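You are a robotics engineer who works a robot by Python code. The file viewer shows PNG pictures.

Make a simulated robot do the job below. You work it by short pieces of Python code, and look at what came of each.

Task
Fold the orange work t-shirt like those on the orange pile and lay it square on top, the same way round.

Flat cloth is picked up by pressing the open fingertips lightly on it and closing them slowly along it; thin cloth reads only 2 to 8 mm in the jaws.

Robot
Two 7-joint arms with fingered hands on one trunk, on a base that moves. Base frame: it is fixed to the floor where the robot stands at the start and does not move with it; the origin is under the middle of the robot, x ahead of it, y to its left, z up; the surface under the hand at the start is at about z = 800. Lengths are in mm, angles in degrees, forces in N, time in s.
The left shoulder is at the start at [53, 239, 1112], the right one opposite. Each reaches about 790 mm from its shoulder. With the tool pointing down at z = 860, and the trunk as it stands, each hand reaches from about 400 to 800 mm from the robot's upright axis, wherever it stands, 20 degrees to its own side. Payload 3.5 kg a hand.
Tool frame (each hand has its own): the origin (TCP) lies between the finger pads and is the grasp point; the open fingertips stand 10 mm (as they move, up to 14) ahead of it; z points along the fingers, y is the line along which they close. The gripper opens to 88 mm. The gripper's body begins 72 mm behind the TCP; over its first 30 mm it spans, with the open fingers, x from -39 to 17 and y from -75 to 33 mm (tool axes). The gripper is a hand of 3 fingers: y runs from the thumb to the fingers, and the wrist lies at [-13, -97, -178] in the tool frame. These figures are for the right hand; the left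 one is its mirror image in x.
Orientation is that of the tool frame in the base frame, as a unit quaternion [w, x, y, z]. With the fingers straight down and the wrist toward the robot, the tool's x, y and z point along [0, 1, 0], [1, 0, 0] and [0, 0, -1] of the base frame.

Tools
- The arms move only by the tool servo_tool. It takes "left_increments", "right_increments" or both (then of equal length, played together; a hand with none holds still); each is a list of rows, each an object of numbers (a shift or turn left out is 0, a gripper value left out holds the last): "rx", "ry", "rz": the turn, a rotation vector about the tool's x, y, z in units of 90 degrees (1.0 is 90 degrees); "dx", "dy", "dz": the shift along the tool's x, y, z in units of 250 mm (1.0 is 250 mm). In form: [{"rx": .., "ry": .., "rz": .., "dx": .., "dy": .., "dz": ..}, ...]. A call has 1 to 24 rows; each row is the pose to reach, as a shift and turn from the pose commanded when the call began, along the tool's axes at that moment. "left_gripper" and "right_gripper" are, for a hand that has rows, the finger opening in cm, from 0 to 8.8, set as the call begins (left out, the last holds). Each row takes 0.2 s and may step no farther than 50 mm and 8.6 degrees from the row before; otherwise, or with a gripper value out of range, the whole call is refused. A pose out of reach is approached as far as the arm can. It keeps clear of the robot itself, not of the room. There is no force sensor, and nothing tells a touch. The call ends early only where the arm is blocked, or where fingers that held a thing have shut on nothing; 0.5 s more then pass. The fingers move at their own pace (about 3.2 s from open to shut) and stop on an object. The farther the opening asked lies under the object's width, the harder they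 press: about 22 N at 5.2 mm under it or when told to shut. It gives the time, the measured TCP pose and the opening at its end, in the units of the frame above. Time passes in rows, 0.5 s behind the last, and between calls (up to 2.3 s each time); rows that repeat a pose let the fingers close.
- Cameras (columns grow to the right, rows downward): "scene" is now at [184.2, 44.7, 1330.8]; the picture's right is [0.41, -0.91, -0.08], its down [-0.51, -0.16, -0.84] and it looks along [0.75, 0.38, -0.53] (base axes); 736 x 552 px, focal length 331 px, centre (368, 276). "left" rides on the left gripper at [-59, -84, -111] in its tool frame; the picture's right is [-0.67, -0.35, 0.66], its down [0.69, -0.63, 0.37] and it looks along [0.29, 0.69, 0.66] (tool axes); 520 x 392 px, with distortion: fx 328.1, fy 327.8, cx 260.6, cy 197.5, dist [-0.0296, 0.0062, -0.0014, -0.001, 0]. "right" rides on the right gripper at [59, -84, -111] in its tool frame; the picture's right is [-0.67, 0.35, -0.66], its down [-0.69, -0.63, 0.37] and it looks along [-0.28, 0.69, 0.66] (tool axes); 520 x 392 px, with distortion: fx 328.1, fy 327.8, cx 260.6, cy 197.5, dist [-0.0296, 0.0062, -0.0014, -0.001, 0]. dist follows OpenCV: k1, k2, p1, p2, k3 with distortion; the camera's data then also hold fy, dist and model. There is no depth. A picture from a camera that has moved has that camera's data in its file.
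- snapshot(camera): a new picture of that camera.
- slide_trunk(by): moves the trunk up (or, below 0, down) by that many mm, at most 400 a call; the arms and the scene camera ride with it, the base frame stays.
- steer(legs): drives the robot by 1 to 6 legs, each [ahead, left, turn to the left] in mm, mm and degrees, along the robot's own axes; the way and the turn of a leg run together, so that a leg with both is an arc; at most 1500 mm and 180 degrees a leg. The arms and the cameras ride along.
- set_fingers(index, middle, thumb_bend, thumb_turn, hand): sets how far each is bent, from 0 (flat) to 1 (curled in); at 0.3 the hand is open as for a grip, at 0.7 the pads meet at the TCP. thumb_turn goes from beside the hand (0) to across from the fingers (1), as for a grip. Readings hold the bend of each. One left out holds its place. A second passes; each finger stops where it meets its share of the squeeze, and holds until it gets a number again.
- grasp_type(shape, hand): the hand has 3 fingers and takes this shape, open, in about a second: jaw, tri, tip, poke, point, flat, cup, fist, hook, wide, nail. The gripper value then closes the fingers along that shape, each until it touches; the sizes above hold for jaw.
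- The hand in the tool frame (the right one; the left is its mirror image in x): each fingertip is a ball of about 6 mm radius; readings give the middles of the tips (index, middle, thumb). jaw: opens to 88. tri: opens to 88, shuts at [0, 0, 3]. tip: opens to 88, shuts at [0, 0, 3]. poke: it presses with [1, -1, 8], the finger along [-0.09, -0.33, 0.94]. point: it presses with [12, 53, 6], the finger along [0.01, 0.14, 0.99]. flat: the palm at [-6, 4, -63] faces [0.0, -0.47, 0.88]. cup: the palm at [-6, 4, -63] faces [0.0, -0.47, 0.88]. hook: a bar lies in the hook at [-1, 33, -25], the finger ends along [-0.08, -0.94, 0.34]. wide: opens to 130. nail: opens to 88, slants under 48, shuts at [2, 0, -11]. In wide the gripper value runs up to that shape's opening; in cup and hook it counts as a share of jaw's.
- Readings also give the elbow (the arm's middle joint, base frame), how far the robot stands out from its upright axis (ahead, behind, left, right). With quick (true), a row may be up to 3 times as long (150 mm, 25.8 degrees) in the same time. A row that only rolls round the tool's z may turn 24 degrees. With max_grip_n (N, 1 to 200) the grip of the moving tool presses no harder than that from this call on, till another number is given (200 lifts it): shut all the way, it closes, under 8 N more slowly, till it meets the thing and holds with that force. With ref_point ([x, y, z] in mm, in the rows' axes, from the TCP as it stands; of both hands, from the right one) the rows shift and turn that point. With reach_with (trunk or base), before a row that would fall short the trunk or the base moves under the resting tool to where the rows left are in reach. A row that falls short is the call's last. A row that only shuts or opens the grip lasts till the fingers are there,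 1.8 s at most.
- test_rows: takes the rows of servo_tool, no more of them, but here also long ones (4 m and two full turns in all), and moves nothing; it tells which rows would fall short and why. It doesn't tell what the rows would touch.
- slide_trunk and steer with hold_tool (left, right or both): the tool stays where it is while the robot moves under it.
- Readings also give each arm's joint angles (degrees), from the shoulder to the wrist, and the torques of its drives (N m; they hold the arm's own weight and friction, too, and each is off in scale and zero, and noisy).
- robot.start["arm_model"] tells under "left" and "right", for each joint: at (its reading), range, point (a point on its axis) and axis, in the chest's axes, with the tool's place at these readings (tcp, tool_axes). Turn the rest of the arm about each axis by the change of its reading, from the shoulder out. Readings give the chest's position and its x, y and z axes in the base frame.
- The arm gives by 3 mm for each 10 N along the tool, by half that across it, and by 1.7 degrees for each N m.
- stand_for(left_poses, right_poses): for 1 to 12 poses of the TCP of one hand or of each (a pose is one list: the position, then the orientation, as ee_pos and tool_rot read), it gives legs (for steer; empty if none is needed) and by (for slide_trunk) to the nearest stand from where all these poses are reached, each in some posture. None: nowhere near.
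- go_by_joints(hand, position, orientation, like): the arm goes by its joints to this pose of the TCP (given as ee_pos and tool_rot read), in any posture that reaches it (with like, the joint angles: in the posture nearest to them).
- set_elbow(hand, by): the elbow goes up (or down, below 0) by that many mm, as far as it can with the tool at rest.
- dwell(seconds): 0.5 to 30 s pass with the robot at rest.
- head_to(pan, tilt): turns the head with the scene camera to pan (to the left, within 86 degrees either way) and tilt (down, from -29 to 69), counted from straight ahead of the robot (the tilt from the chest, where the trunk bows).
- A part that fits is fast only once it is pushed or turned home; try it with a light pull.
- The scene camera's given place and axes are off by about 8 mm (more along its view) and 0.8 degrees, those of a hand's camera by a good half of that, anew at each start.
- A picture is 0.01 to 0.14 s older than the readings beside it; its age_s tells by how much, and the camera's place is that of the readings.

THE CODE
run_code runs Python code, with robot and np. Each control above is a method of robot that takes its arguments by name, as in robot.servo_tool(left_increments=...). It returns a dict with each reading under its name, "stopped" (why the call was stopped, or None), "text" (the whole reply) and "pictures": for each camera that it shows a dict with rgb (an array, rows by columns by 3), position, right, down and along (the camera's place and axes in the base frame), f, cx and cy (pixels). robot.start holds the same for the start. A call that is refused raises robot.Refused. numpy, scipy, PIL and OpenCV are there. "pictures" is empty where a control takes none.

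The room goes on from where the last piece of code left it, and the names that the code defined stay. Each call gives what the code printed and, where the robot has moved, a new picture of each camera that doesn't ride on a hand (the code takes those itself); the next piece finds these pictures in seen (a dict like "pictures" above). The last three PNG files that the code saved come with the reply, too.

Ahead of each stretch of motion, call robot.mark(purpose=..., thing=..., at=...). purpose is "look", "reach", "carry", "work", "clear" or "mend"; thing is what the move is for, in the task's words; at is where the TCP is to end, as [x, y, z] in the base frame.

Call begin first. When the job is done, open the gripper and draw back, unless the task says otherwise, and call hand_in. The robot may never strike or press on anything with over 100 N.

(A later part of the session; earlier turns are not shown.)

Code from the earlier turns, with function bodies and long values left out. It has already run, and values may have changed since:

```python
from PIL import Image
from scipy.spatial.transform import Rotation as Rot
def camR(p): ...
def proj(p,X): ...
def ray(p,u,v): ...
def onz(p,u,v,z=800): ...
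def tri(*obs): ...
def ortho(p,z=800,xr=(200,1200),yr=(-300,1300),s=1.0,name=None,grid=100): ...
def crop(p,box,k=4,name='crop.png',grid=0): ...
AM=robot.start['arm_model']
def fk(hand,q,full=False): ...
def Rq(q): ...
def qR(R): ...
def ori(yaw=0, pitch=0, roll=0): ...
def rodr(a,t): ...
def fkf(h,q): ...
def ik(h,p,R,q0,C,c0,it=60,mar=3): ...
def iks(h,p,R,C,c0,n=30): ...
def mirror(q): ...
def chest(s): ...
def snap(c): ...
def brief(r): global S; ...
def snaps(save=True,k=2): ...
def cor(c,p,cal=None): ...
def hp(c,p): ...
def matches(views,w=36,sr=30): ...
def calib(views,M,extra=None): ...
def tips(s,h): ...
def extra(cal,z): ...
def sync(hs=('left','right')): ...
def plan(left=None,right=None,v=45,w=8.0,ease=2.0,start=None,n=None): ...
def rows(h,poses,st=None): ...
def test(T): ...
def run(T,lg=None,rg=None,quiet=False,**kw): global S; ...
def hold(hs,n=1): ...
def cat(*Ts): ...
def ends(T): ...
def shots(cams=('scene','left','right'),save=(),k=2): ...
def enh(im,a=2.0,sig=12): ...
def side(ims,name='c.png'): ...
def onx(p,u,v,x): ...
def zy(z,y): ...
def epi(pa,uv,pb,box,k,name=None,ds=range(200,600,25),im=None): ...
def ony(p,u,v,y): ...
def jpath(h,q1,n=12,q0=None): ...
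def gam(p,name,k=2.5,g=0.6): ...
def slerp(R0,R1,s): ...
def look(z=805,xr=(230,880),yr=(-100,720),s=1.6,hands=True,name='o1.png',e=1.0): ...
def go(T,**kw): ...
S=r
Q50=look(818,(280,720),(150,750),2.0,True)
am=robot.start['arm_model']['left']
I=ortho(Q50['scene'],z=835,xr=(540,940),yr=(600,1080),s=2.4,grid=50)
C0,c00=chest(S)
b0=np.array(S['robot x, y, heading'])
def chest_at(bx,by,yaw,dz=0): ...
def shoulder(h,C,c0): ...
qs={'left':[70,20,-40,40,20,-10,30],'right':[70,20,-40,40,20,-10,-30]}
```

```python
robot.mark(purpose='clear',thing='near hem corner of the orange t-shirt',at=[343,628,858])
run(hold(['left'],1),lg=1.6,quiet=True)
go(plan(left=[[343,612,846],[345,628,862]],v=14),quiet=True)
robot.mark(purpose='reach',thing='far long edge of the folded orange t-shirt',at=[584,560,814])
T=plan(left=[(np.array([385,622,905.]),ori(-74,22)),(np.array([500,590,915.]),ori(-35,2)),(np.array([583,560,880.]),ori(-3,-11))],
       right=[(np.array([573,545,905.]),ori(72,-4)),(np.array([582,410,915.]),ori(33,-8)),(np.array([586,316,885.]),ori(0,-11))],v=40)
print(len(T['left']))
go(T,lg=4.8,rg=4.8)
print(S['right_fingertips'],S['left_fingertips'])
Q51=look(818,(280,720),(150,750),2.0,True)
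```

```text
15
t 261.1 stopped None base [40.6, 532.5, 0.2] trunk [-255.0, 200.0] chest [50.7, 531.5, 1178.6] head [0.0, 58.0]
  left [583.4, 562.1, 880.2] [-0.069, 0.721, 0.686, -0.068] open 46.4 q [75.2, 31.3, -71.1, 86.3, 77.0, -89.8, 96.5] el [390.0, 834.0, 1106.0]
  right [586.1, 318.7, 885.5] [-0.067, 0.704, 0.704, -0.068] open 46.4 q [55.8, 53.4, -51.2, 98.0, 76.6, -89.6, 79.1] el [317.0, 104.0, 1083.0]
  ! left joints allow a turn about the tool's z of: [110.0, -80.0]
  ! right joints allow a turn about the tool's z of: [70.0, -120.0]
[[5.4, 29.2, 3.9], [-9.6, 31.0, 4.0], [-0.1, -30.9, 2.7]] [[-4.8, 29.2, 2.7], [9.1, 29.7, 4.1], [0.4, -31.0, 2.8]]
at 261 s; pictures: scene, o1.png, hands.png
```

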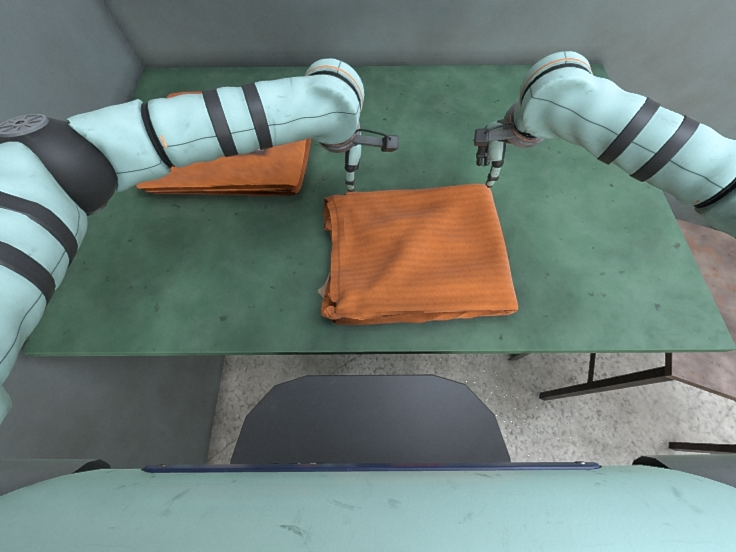

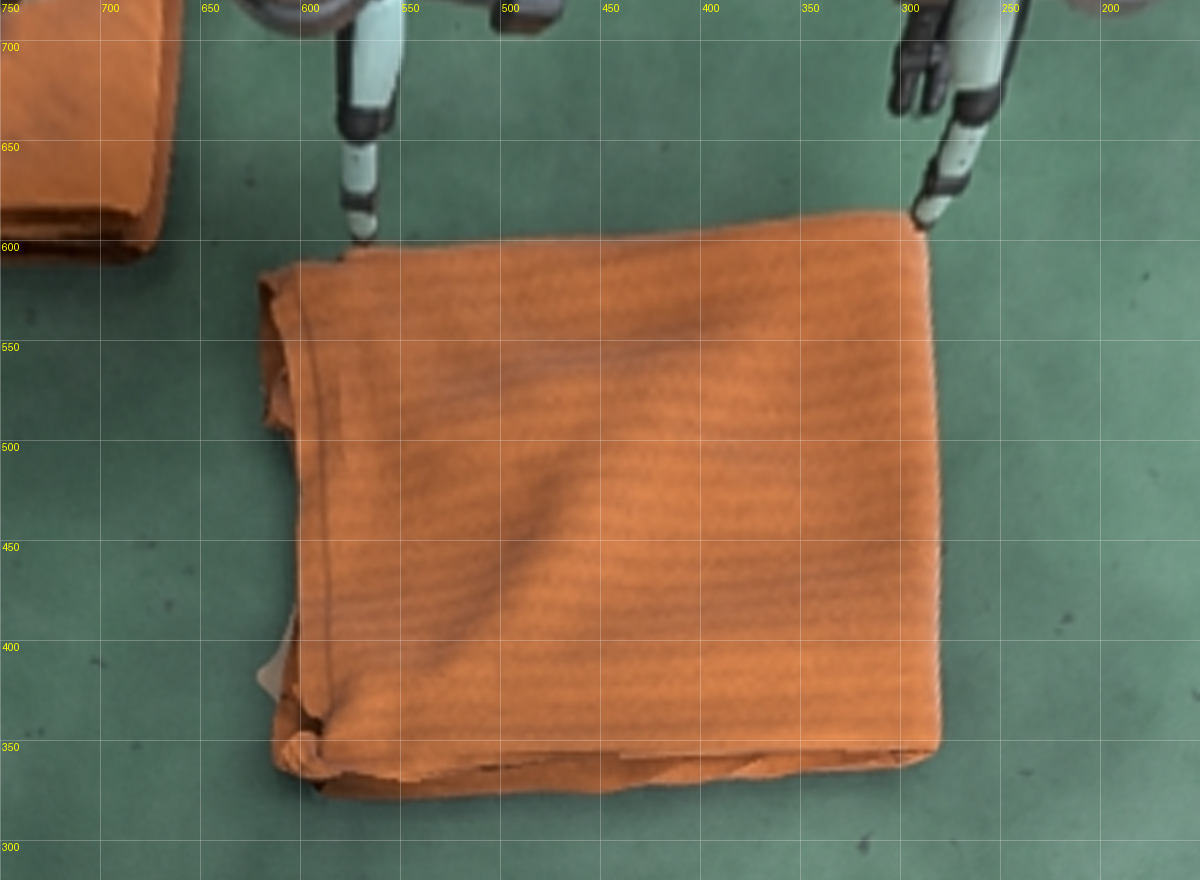

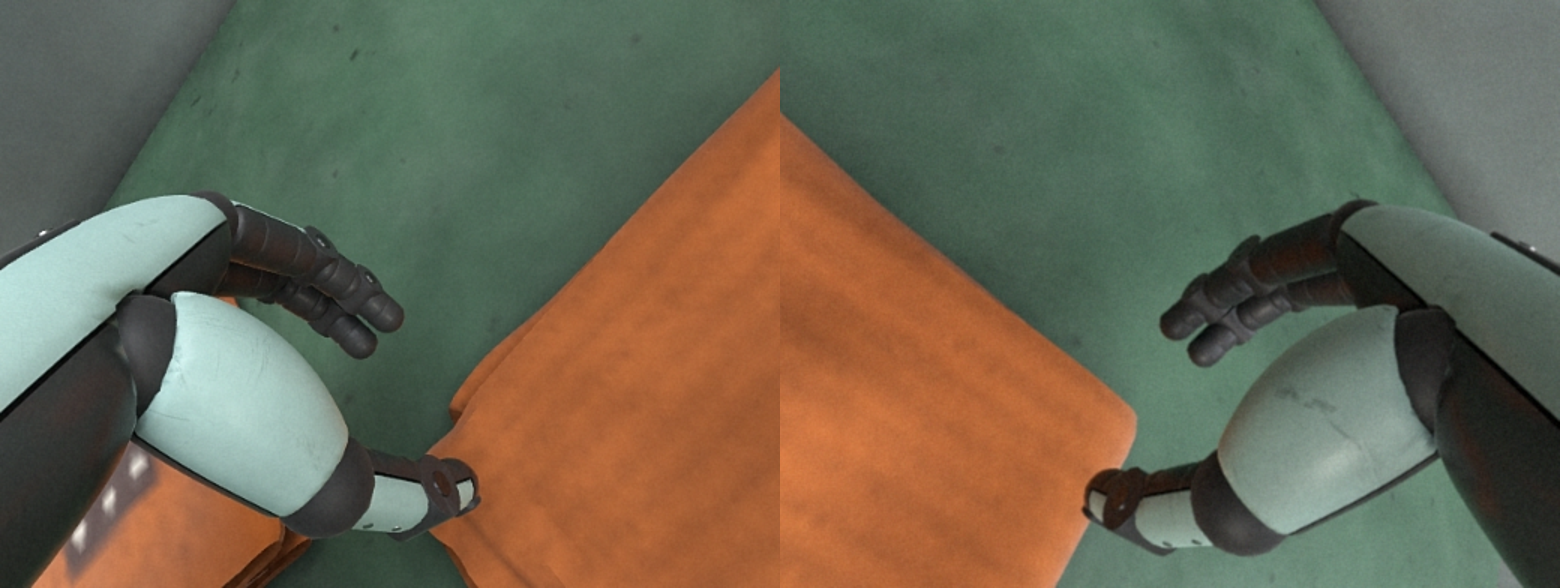

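```python
def edge_pts(p):
    im=p['rgb'].astype(float); m=((im[...,0]-im[...,1])>25).astype(np.uint8)
    import cv2
    cs,_=cv2.findContours(m,cv2.RETR_EXTERNAL,cv2.CHAIN_APPROX_NONE)
    return [c[:,0,:] for c in cs if len(c)>150]
for z in (806,815,825,835):
    out=[]
    for c in ('scene','left','right'):
        P=np.array([onz(Q51[c],u,v,z) for cc in edge_pts(Q51[c]) for u,v in cc])
        row=[]
        for y in (320,350,400,480,520,550,570):
            k=P[(abs(P[:,1]-y)<4)&(P[:,0]>560)&(P[:,0]<650)]
            row.append(int(round(k[:,0].max())) if len(k) else None)
        out.append((c,row))
    print(z,out)
```

```text
806 [('scene', [624, 621, 614, 609, 607, 605, 605]), ('left', [None, None, None, 603, 603, 605, 604]), ('right', [610, 607, 604, None, None, None, None])]
815 [('scene', [616, 614, 606, 602, 600, 598, 598]), ('left', [None, None, None, 599, 599, 601, 600]), ('right', [606, 604, 600, None, None, None, None])]
825 [('scene', [607, 605, 598, 594, 592, 589, 590]), ('left', [None, None, None, 595, 595, 597, 595]), ('right', [602, 600, 597, None, None, None, None])]
835 [('scene', [599, 597, 590, 586, 583, 581, 581]), ('left', [None, None, None, 591, 591, 592, 590]), ('right', [598, 596, 593, None, None, None, None])]
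at 261 s; pictures: none, as the robot has not moved
```

```python
RL=ori(-2,-18);RR=ori(0,-18)
go(plan(left=[(np.array([588,557,850.]),RL),(np.array([588,557,816.]),RL)],right=[(np.array([588,322,852.]),RR),(np.array([588,322,816.]),RR)],v=20),lg=4.1,rg=4.1)
print(tips(S,'left'),tips(S,'right'))
Q52=shots()
side([Image.fromarray(Q52[h]['rgb']).resize((780,588),Image.BICUBIC) for h in('left','right')],'h0.png')
```

```text
t 262.8 stopped None base [40.6, 532.5, 0.2] trunk [-255.0, 200.0] chest [49.8, 531.4, 1178.7] head [0.0, 58.0]
  left [588.7, 559.1, 817.4] [-0.111, 0.709, 0.688, -0.108] open 40.3 q [71.6, 24.1, -71.8, 70.9, 77.6, -83.8, 86.9] el [385.0, 803.0, 1076.0]
  right [588.2, 324.3, 817.4] [-0.109, 0.698, 0.699, -0.109] open 41.2 q [54.3, 45.9, -54.0, 84.8, 75.9, -85.1, 71.6] el [325.0, 133.0, 1054.0]
  ! left joints allow a turn about the tool's z of: [80.0, -60.0]
  ! right joints allow a turn about the tool's z of: [100.0, -90.0]
[[612.15325047 552.48931911 806.96764932]
 [612.76108079 567.07719923 805.85666063]
 [561.60401536 559.71538285 823.27528045]] [[613.25337961 330.03754716 805.81471957]
 [613.2665198  315.1374134  806.4438788 ]
 [561.71365311 324.76157026 823.87768334]]
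at 263 s; pictures: scene, h0.png
```

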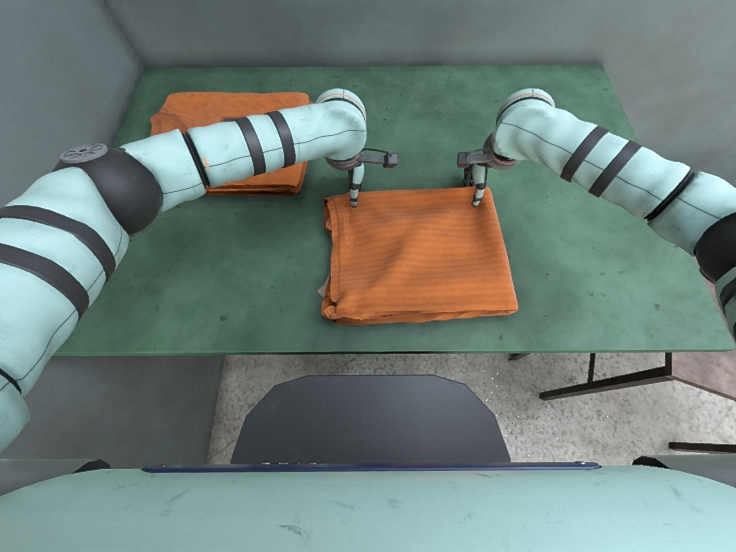

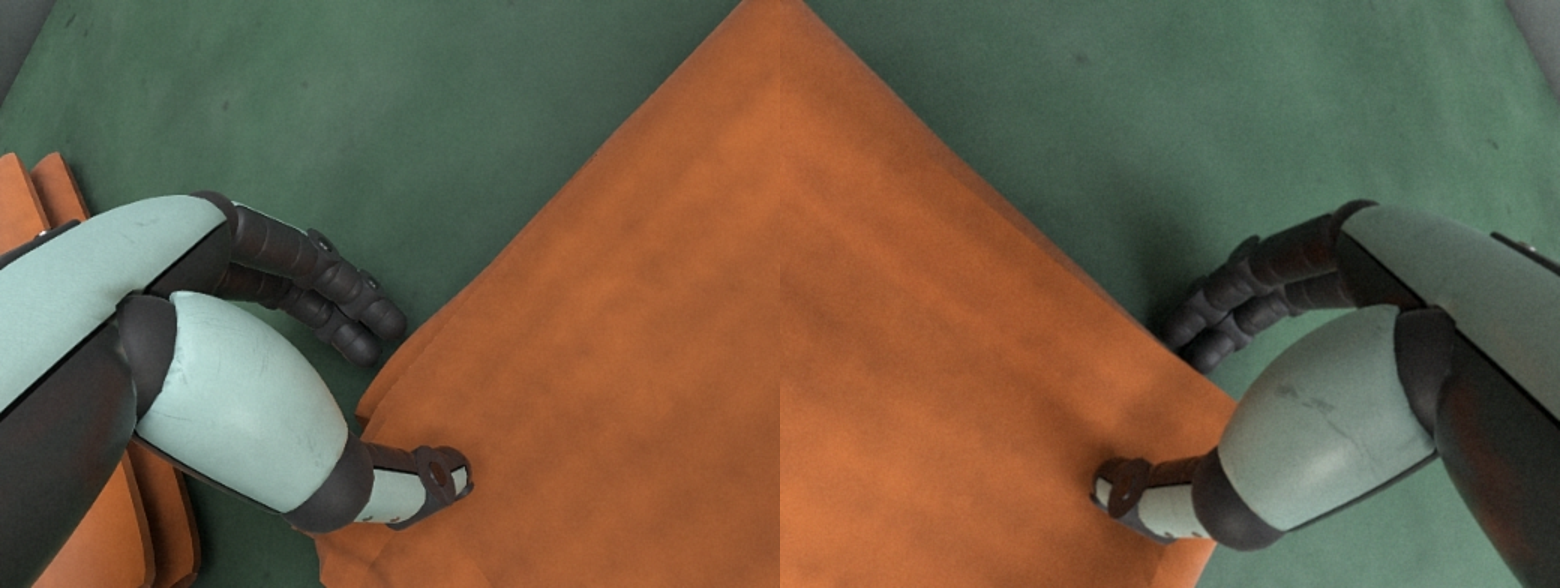

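```python
T={'left':[(np.array([588-15*s,557,816-3*s]),RL) for s in np.r_[np.linspace(1/7,1,7),1,1]],'right':[(np.array([588-15*s,322,816-3*s]),RR) for s in np.r_[np.linspace(1/7,1,7),1,1]]}
run(T,lg=0,rg=0)
print(S['left_fingertips'],S['right_fingertips'])
robot.mark(purpose='carry',thing='folded orange t-shirt',at=[858,940,1120])
go(plan(left=[(np.array([571,557,840.]),ori(-2,-14)),(np.array([562,558,895.]),ori(-1,-4))],right=[(np.array([571,322,840.]),ori(0,-14)),(np.array([562,321,895.]),ori(0,-4))],v=22))
Q53=look(818,(280,720),(150,750),2.0,True)
```

```text
t 266.4 stopped None base [40.6, 532.5, 0.2] trunk [-255.0, 200.0] chest [49.5, 531.3, 1178.6] head [0.0, 58.0]
  left [572.9, 558.9, 814.7] [-0.112, 0.71, 0.687, -0.109] open 0.0 q [70.7, 25.4, -72.5, 75.3, 77.2, -85.2, 90.3] el [383.0, 812.0, 1073.0]
  right [573.0, 325.1, 814.8] [-0.11, 0.699, 0.698, -0.109] open 0.6 q [52.7, 47.3, -54.3, 88.7, 75.4, -85.8, 74.3] el [318.0, 125.0, 1052.0]
  ! left joints allow a turn about the tool's z of: [90.0, -60.0]
  ! right joints allow a turn about the tool's z of: [80.0, -90.0]
[[-5.2, 4.7, 4.9], [11.2, 3.2, 3.1], [-0.3, -12.5, 2.8]] [[3.4, 1.3, 2.3], [-9.4, 2.7, 3.7], [0.0, -15.2, 2.5]]
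t 268.3 stopped None base [40.6, 532.5, 0.2] trunk [-255.0, 200.0] chest [50.7, 531.3, 1178.2] head [0.0, 58.0]
  left [562.4, 560.5, 895.3] [-0.024, 0.713, 0.7, -0.025] open 0.0 q [75.2, 34.3, -73.2, 98.1, 70.7, -94.7, 109.9] el [388.0, 848.0, 1111.0]
  right [562.6, 323.5, 895.6] [-0.023, 0.707, 0.706, -0.026] open 0.0 q [51.7, 57.1, -50.3, 109.9, 68.4, -89.8, 87.2] el [298.0, 86.0, 1080.0]
  ! left joints allow a turn about the tool's z of: [140.0, -50.0]
  ! right joints allow a turn about the tool's z of: [60.0, -160.0]
at 268 s; pictures: scene, o1.png, hands.png
```

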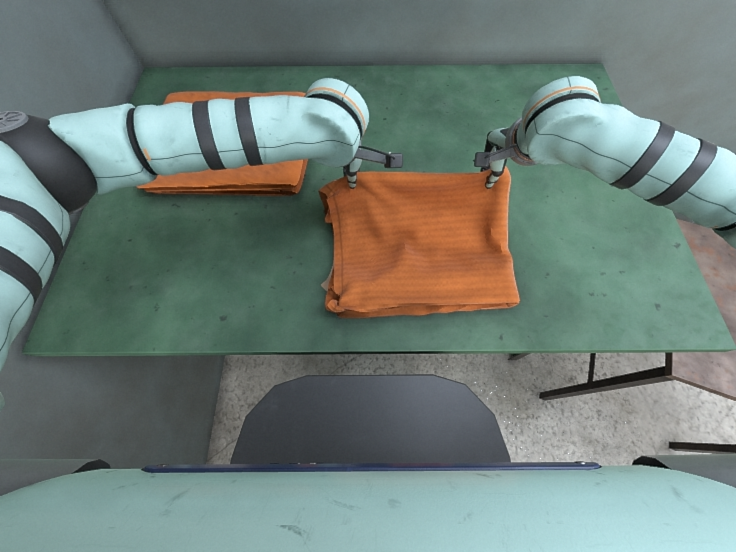

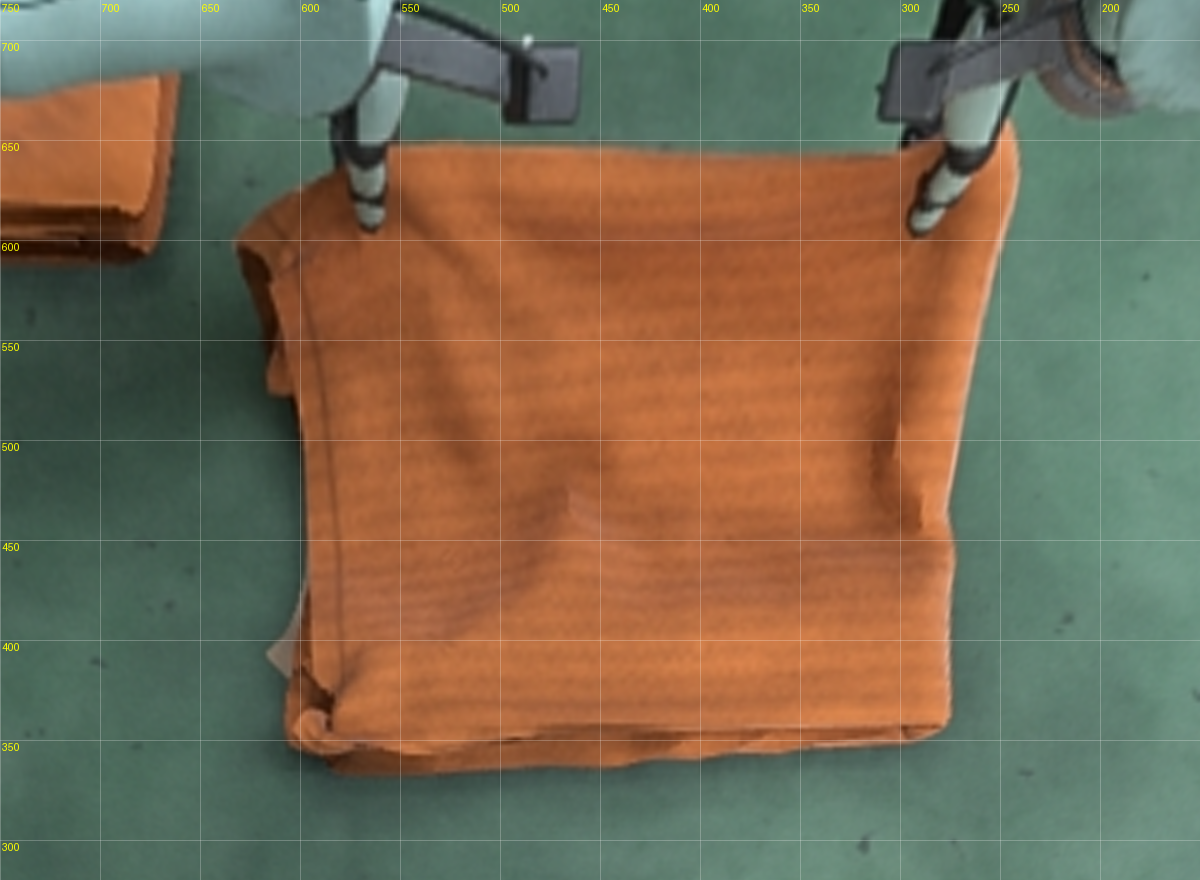

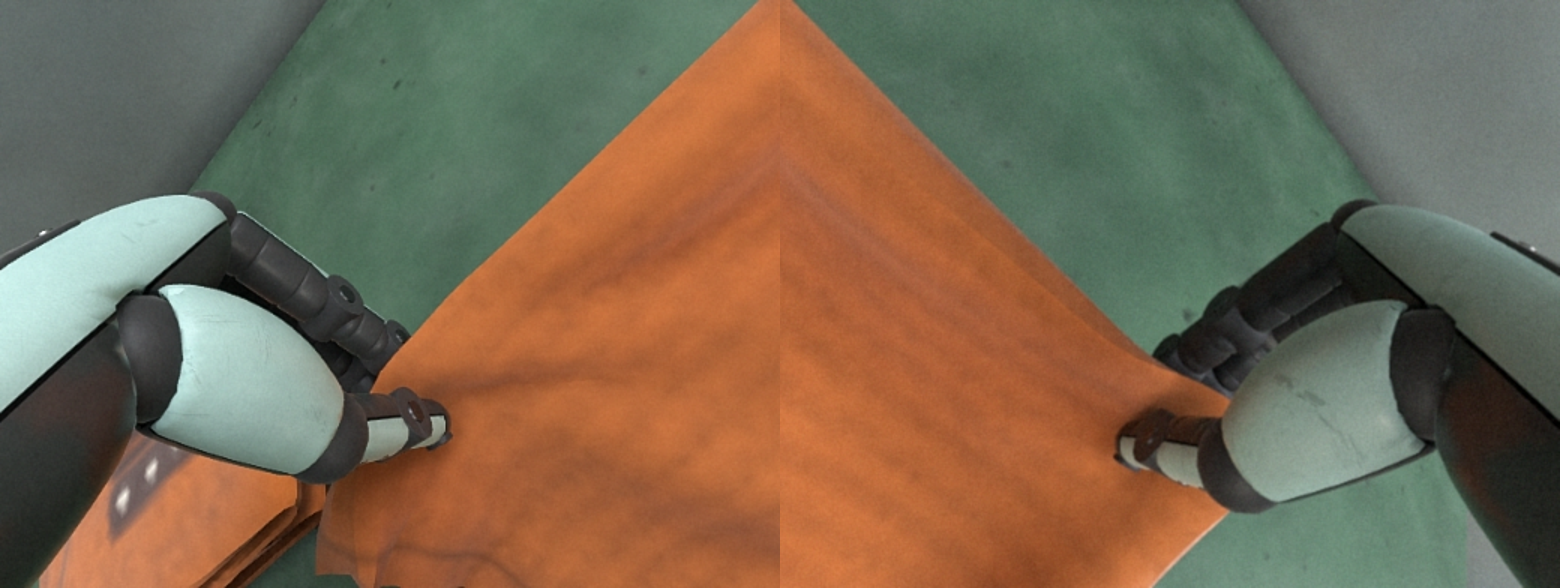

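```python
T=plan(left=[(np.array([565,560,1000.]),ori(0,12)),(np.array([590,572,1095.]),ori(0,28)),(np.array([650,610,1140.]),ori(0,40))],
       right=[(np.array([565,322,1000.]),ori(0,12)),(np.array([590,334,1095.]),ori(0,28)),(np.array([650,372,1140.]),ori(0,40))],v=28)
print(len(T['left']))
go(T)
Q54=shots()
side([Image.fromarray(Q54[h]['rgb']).resize((780,588),Image.BICUBIC) for h in('left','right')],'hands.png')
crop(Q54['scene'],(230,0,560,250),3.5,'c1.png',grid=20)
```

```text
13
t 273.3 stopped None base [40.6, 532.5, 0.2] trunk [-255.0, 200.0] chest [50.6, 531.8, 1179.1] head [0.0, 58.0]
  left [650.0, 612.5, 1140.2] [0.242, 0.666, 0.663, 0.241] open 0.0 q [87.9, 50.1, -68.3, 111.6, 45.6, -96.0, 115.0] el [377.0, 902.0, 1206.0]
  right [650.1, 375.0, 1140.4] [0.243, 0.664, 0.665, 0.241] open 0.0 q [66.3, 54.0, -43.2, 116.3, 41.1, -91.5, 94.5] el [342.0, 114.0, 1130.0]
  ! left joints allow a turn about the tool's z of: [60.0, -90.0]
  ! right joints allow a turn about the tool's z of: [110.0, -300.0]
at 273 s; pictures: scene, hands.png, c1.png
```

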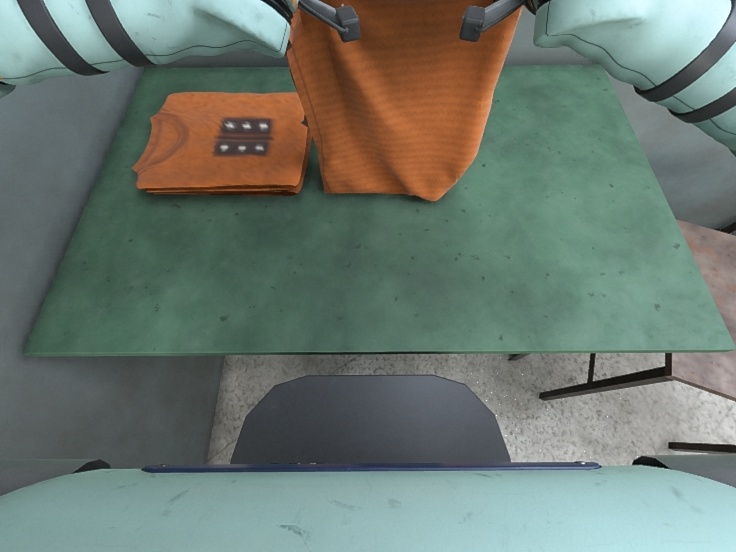

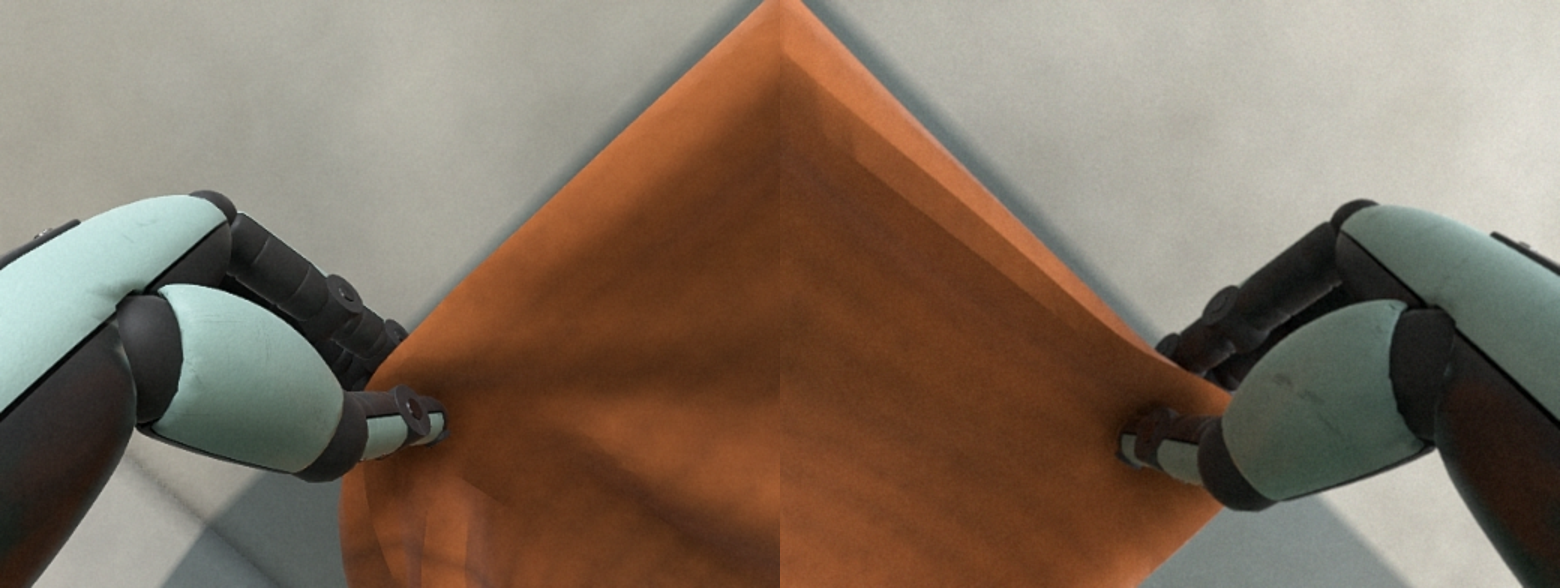

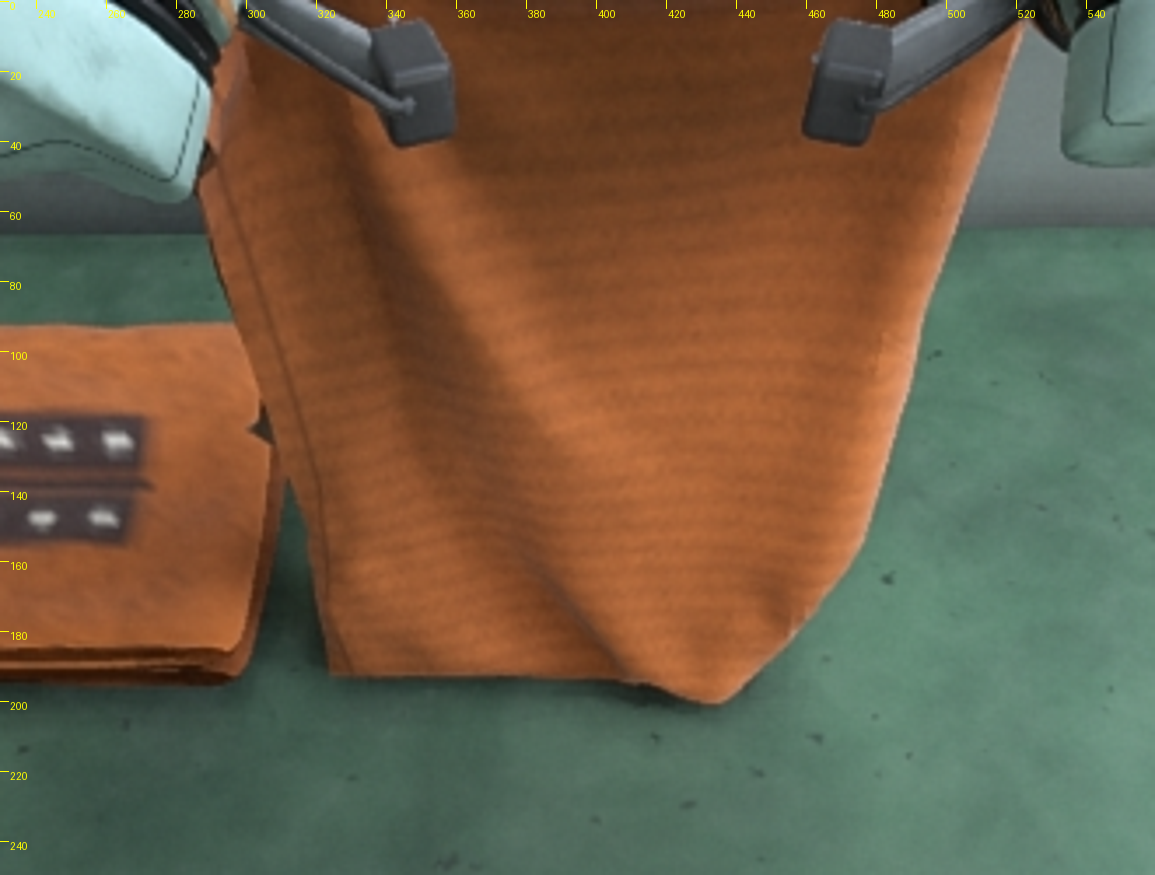

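```python
robot.mark(purpose='mend',thing='folded orange t-shirt',at=[670,610,1330])
T=plan(left=[(np.array([670,610,1330.]),ori(0,52))],right=[(np.array([670,372,1330.]),ori(0,52))],v=28)
go(T,quiet=True)
r=robot.head_to(pan=0,tilt=36); S=r; brief(r)
Q55=shots(save=('scene',))
```

```text
t 276.8 stopped None base [40.6, 532.5, 0.2] trunk [-255.0, 200.0] chest [51.1, 531.8, 1177.6] head [0.0, 35.9]
  left [670.2, 612.4, 1330.0] [0.31, 0.636, 0.636, 0.307] open 0.0 q [104.1, 51.4, -61.4, 100.4, 50.9, -90.9, 102.0] el [371.0, 885.0, 1286.0]
  right [670.2, 374.0, 1329.8] [0.308, 0.636, 0.636, 0.31] open 0.0 q [85.7, 54.4, -37.6, 105.1, 48.2, -89.9, 84.6] el [365.0, 138.0, 1216.0]
at 277 s; pictures: scene, scene.png
```

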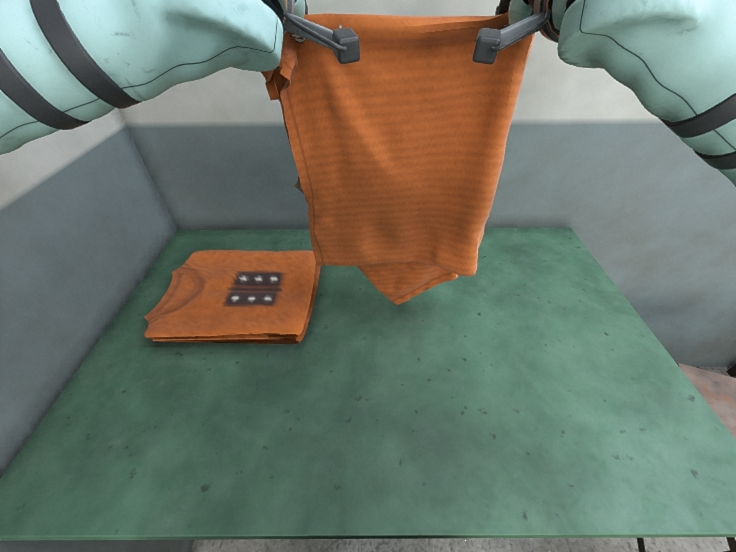

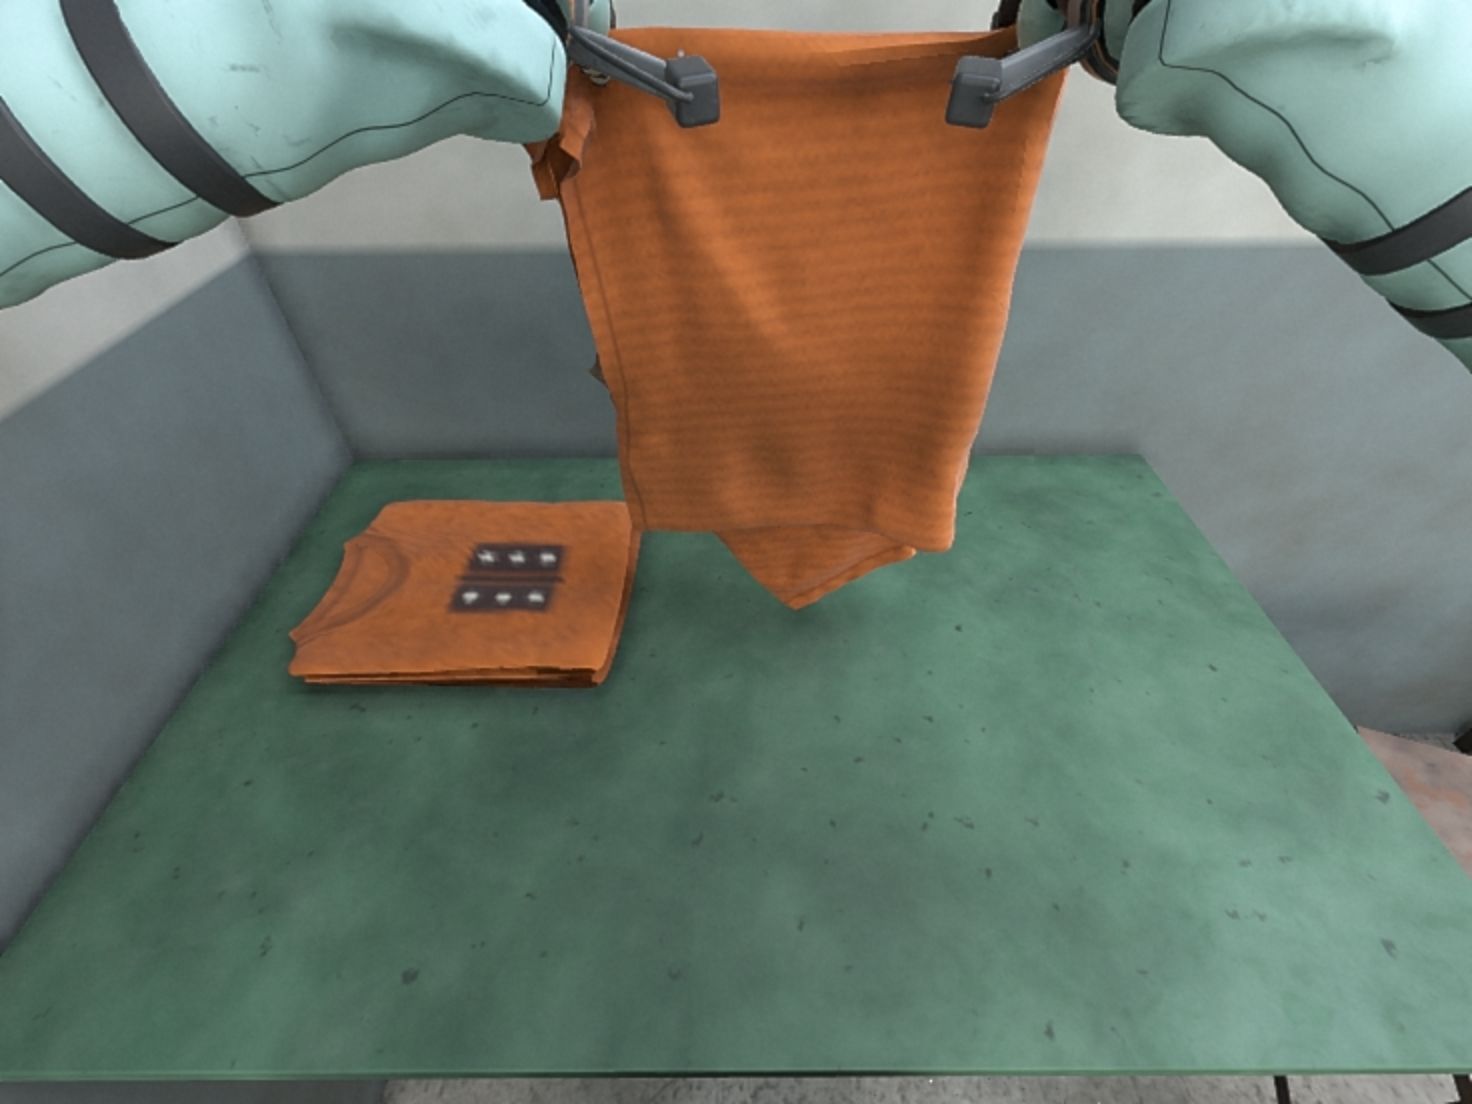

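```python
P=Q55['scene']
pts={'top edge L':(305,15),'top edge R':(508,15),'fold edge top':(533,35),'fold edge mid':(507,130),'fold edge low':(490,210),'fold corner':(476,274),'hem corner':(318,264),'bottom mid':(410,262),'hem mid':(297,170),'collar tip':(295,186),'sleeve tip':(398,304),'cuff low corner':(457,277),'flap out':(266,75)}
for k,(u,v) in pts.items(): print(k,[onx(P,u,v,x).round(0) for x in (665,685)])
for k,(u,v) in {'pile near-left':(146,337),'pile far right':(316,251),'pile near right':(303,335)}.items(): print(k,onz(P,u,v,835).round(0))
print(tips(S,'left'),tips(S,'right'))
crop(P,(250,0,550,320),3.5,'c1.png',grid=20)
side([Image.fromarray(Q55[h]['rgb']).resize((780,588),Image.BICUBIC) for h in('left','right')],'hands.png')
```

```text
top edge L [array([ 665.,  603., 1339.]), array([ 685.,  606., 1337.])]
top edge R [array([ 665.,  374., 1337.]), array([ 685.,  367., 1336.])]
fold edge top [array([ 665.,  339., 1319.]), array([ 685.,  331., 1316.])]
fold edge mid [array([ 665.,  339., 1211.]), array([ 685.,  331., 1204.])]
fold edge low [array([ 665.,  331., 1083.]), array([ 685.,  323., 1070.])]
fold corner [array([665., 323., 938.]), array([685., 314., 919.])]
hem corner [array([665., 629., 966.]), array([685., 633., 949.])]
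bottom mid [array([665., 455., 970.]), array([685., 452., 953.])]
hem mid [array([ 665.,  640., 1155.]), array([ 685.,  645., 1145.])]
collar tip [array([ 665.,  647., 1129.]), array([ 685.,  652., 1118.])]
sleeve tip [array([665., 471., 852.]), array([685., 468., 829.])]
cuff low corner [array([665., 359., 930.]), array([685., 352., 911.])]
flap out [array([ 665.,  660., 1280.]), array([ 685.,  665., 1276.])]
pile near-left [595. 984. 835.]
pile far right [867. 671. 835.]
pile near right [598. 667. 835.]
[[ 676.67410273  606.89477746 1331.78564234]
 [ 676.17298139  623.18748956 1329.59557158]
 [ 666.20687493  611.57079315 1320.41629674]] [[ 673.22118653  378.60751193 1328.32241219]
 [ 676.72747761  364.00882679 1329.48616259]
 [ 664.12090292  372.62369224 1317.5317338 ]]
at 277 s; pictures: c1.png, hands.png
```

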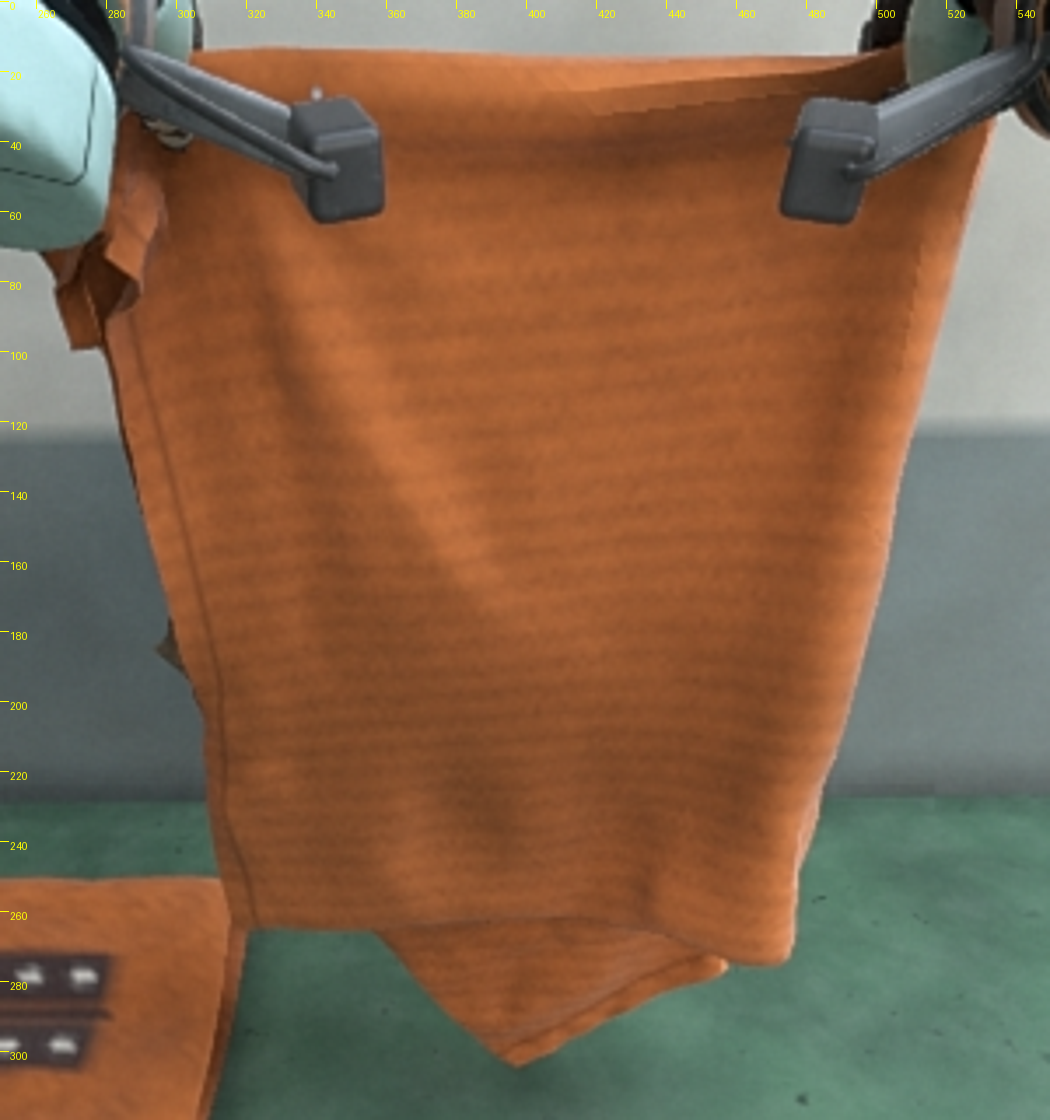

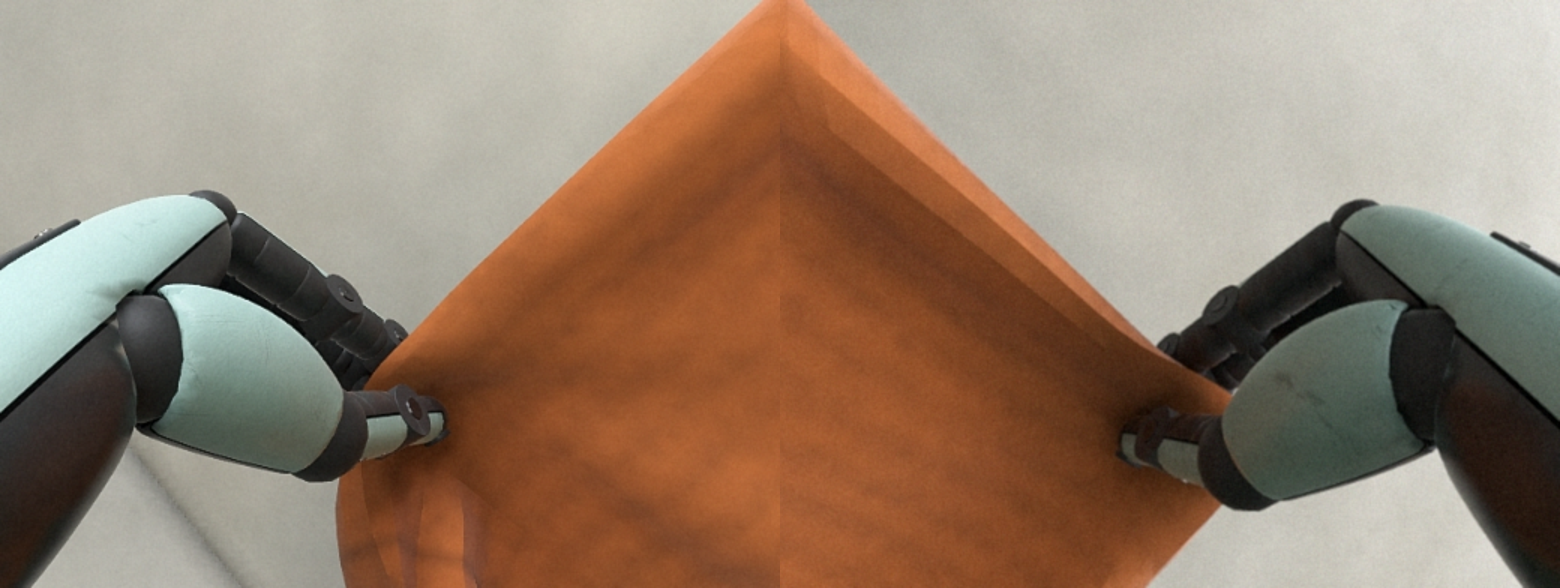

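```python
robot.mark(purpose='carry',thing='folded orange t-shirt',at=[680,950,1330])
r=robot.set_elbow(hand='left',by=-200); S=r; brief(r); print(r['stands out'])
```

```text
t 278.5 stopped None base [40.6, 532.5, 0.2] trunk [-255.0, 200.0] chest [50.7, 530.9, 1178.3] head [0.0, 35.9]
  left [670.3, 611.8, 1329.7] [0.312, 0.637, 0.634, 0.308] open 0.0 q [77.3, 1.3, 1.0, 99.2, 13.2, -96.5, 43.2] el [388.0, 701.0, 1099.0]
  right [669.5, 373.8, 1330.0] [0.308, 0.637, 0.636, 0.309] open 0.0 q [85.6, 54.3, -37.6, 105.1, 48.1, -90.0, 84.7] el [365.0, 139.0, 1216.0]
[640.0, 250.0, 310.0, 470.0]
at 279 s; pictures: scene
```

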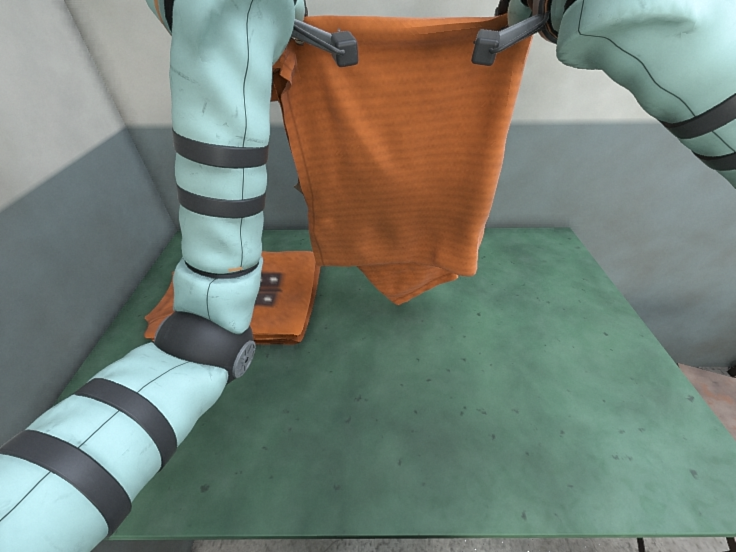

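```python
sync()
T=plan(left=[(np.array([671,700,1358.]),ori(-2,53)),(np.array([671,768,1360.]),ori(-4,54))],right=[(np.array([662,462,1358.]),ori(0,53)),(np.array([655,530,1360.]),ori(0,54))],v=25)
go(T)
print(S['stands out'])
if S['left_elbow'][1]<860:
    r=robot.steer(legs=[[8,140,3.8]]); S=r; brief(r); sync(); print(r['stands out'])
Q56=shots(save=('scene',))
```

```text
t 281.7 stopped None base [40.6, 532.5, 0.2] trunk [-255.0, 200.0] chest [51.1, 532.8, 1178.8] head [0.0, 35.9]
  left [670.3, 770.3, 1360.6] [0.33, 0.649, 0.61, 0.313] open 0.0 q [73.4, 23.9, 11.6, 102.5, 41.0, -95.3, 35.4] el [394.0, 825.0, 1113.0]
  right [655.4, 532.5, 1359.3] [0.323, 0.629, 0.631, 0.32] open 0.0 q [99.7, 30.7, -44.8, 92.3, 42.6, -104.2, 93.9] el [406.0, 272.0, 1247.0]
  ! left joints allow a turn about the tool's z of: [270.0, -110.0]
  ! right joints allow a turn about the tool's z of: [70.0, -140.0]
[640.0, 250.0, 350.0, 330.0]
t 283.5 stopped None base [48.7, 671.3, 4.2] trunk [-255.0, 200.0] chest [54.1, 676.4, 1178.8] head [0.0, 35.9]
  left [655.8, 955.4, 1360.1] [0.32, 0.628, 0.632, 0.322] open 0.0 q [73.5, 23.9, 11.8, 102.5, 41.2, -95.5, 35.5] el [377.0, 989.0, 1113.0]
  right [656.9, 716.5, 1359.5] [0.312, 0.607, 0.652, 0.33] open 0.0 q [99.7, 30.7, -44.8, 92.3, 42.6, -104.2, 93.9] el [426.0, 437.0, 1247.0]
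[640.0, 260.0, 350.0, 320.0]
at 284 s; pictures: scene, scene.png
```

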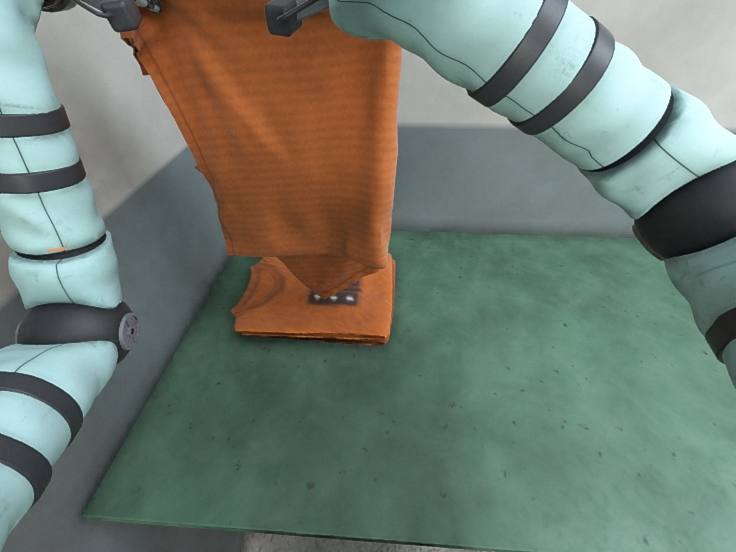

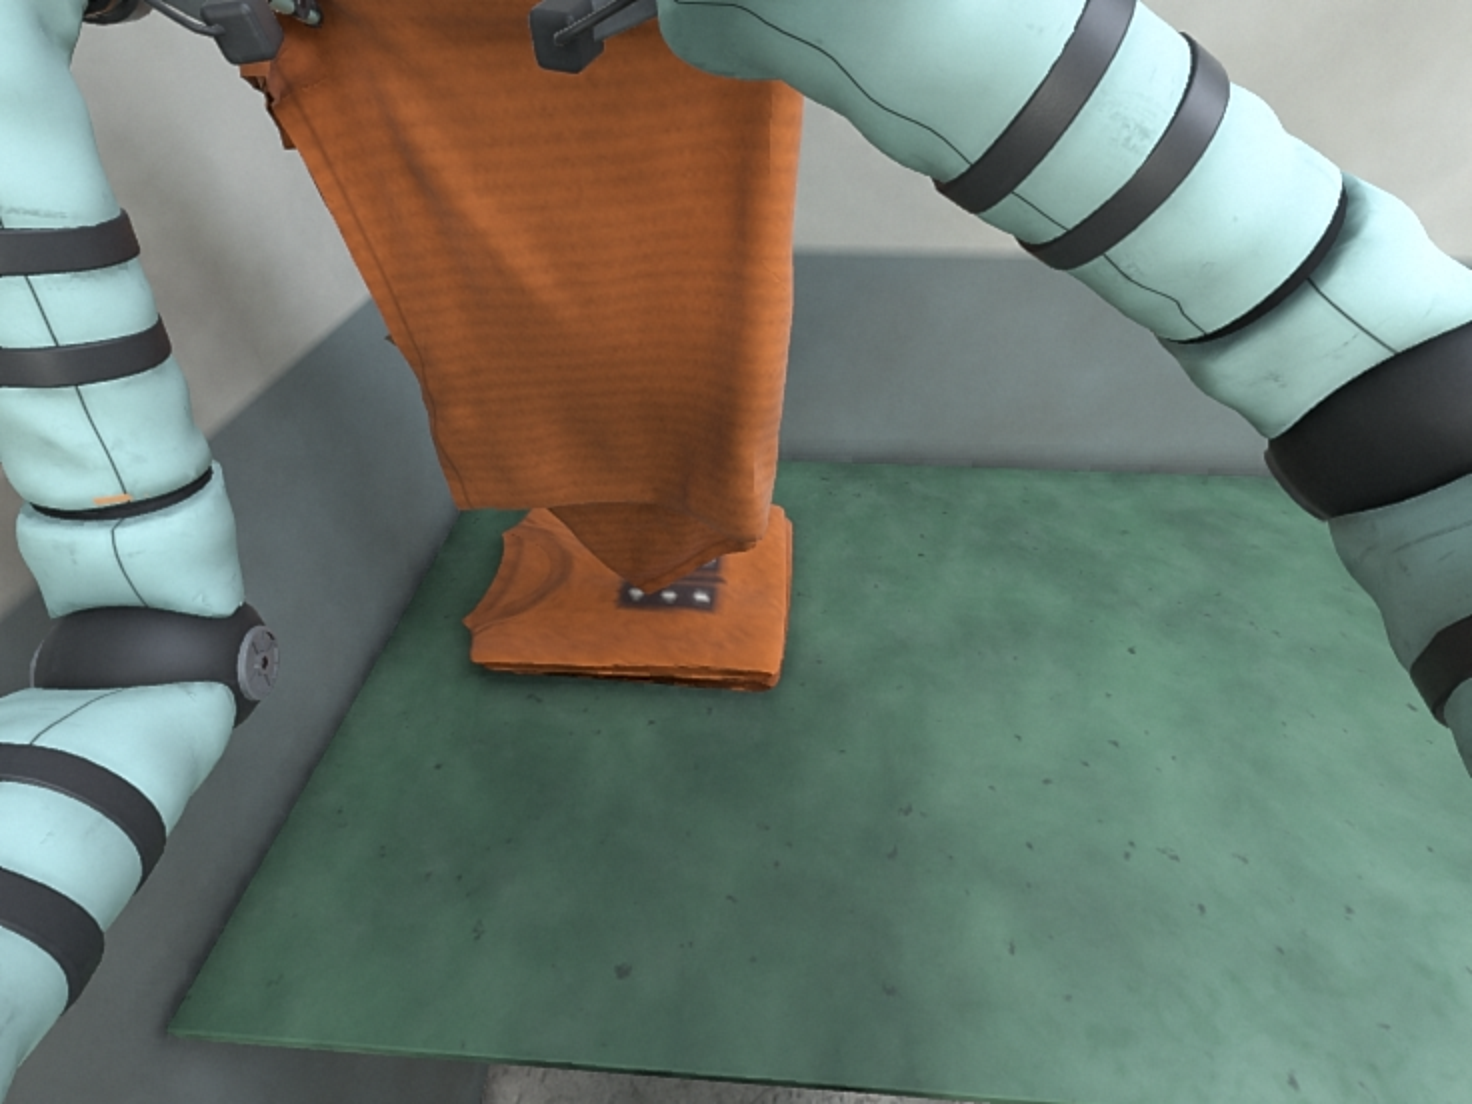

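```python
P=Q56['scene']; P0=dict(Q55['scene']); P0['position']=np.array(P0['position'])+np.array([-13.8,342.8,29.9])
crop(P,(100,0,420,360),3.2,'c1.png',grid=20)
for nm,a,b in [('sleeve tip',(398,304),(324,297)),('hem corner',(318,264),(228.5,254)),('collar tip',(295,186),(194,169)),('fold corner',(474,274),(381,270)),('cuff low',(457,277),(366,274))]:
    print(nm,tri((P0,*a),(P,*b)))
I=ortho(P,z=835,xr=(540,940),yr=(600,1080),s=2.0,grid=50); I.save('o2.png')
```

```text
sleeve tip (array([662.78746172, 812.3806679 , 871.66685363]), [2.000423514888324, 2.0004235148882543])
hem corner (array([ 641.44947922,  970.30685987, 1002.77526434]), [1.6030438708345662, 1.6030438708345607])
collar tip (array([ 673.47413979,  995.45773627, 1146.87256498]), [0.2145608873532037, 0.21456088735316045])
fold corner (array([ 597.3910632 ,  693.20962202, 1017.16965625]), [0.5612090498128759, 0.5612090498129183])
cuff low (array([ 604.8741098 ,  718.44248789, 1001.51428953]), [1.7521795370130877, 1.7521795370130888])
at 284 s; pictures: c1.png, o2.png
```

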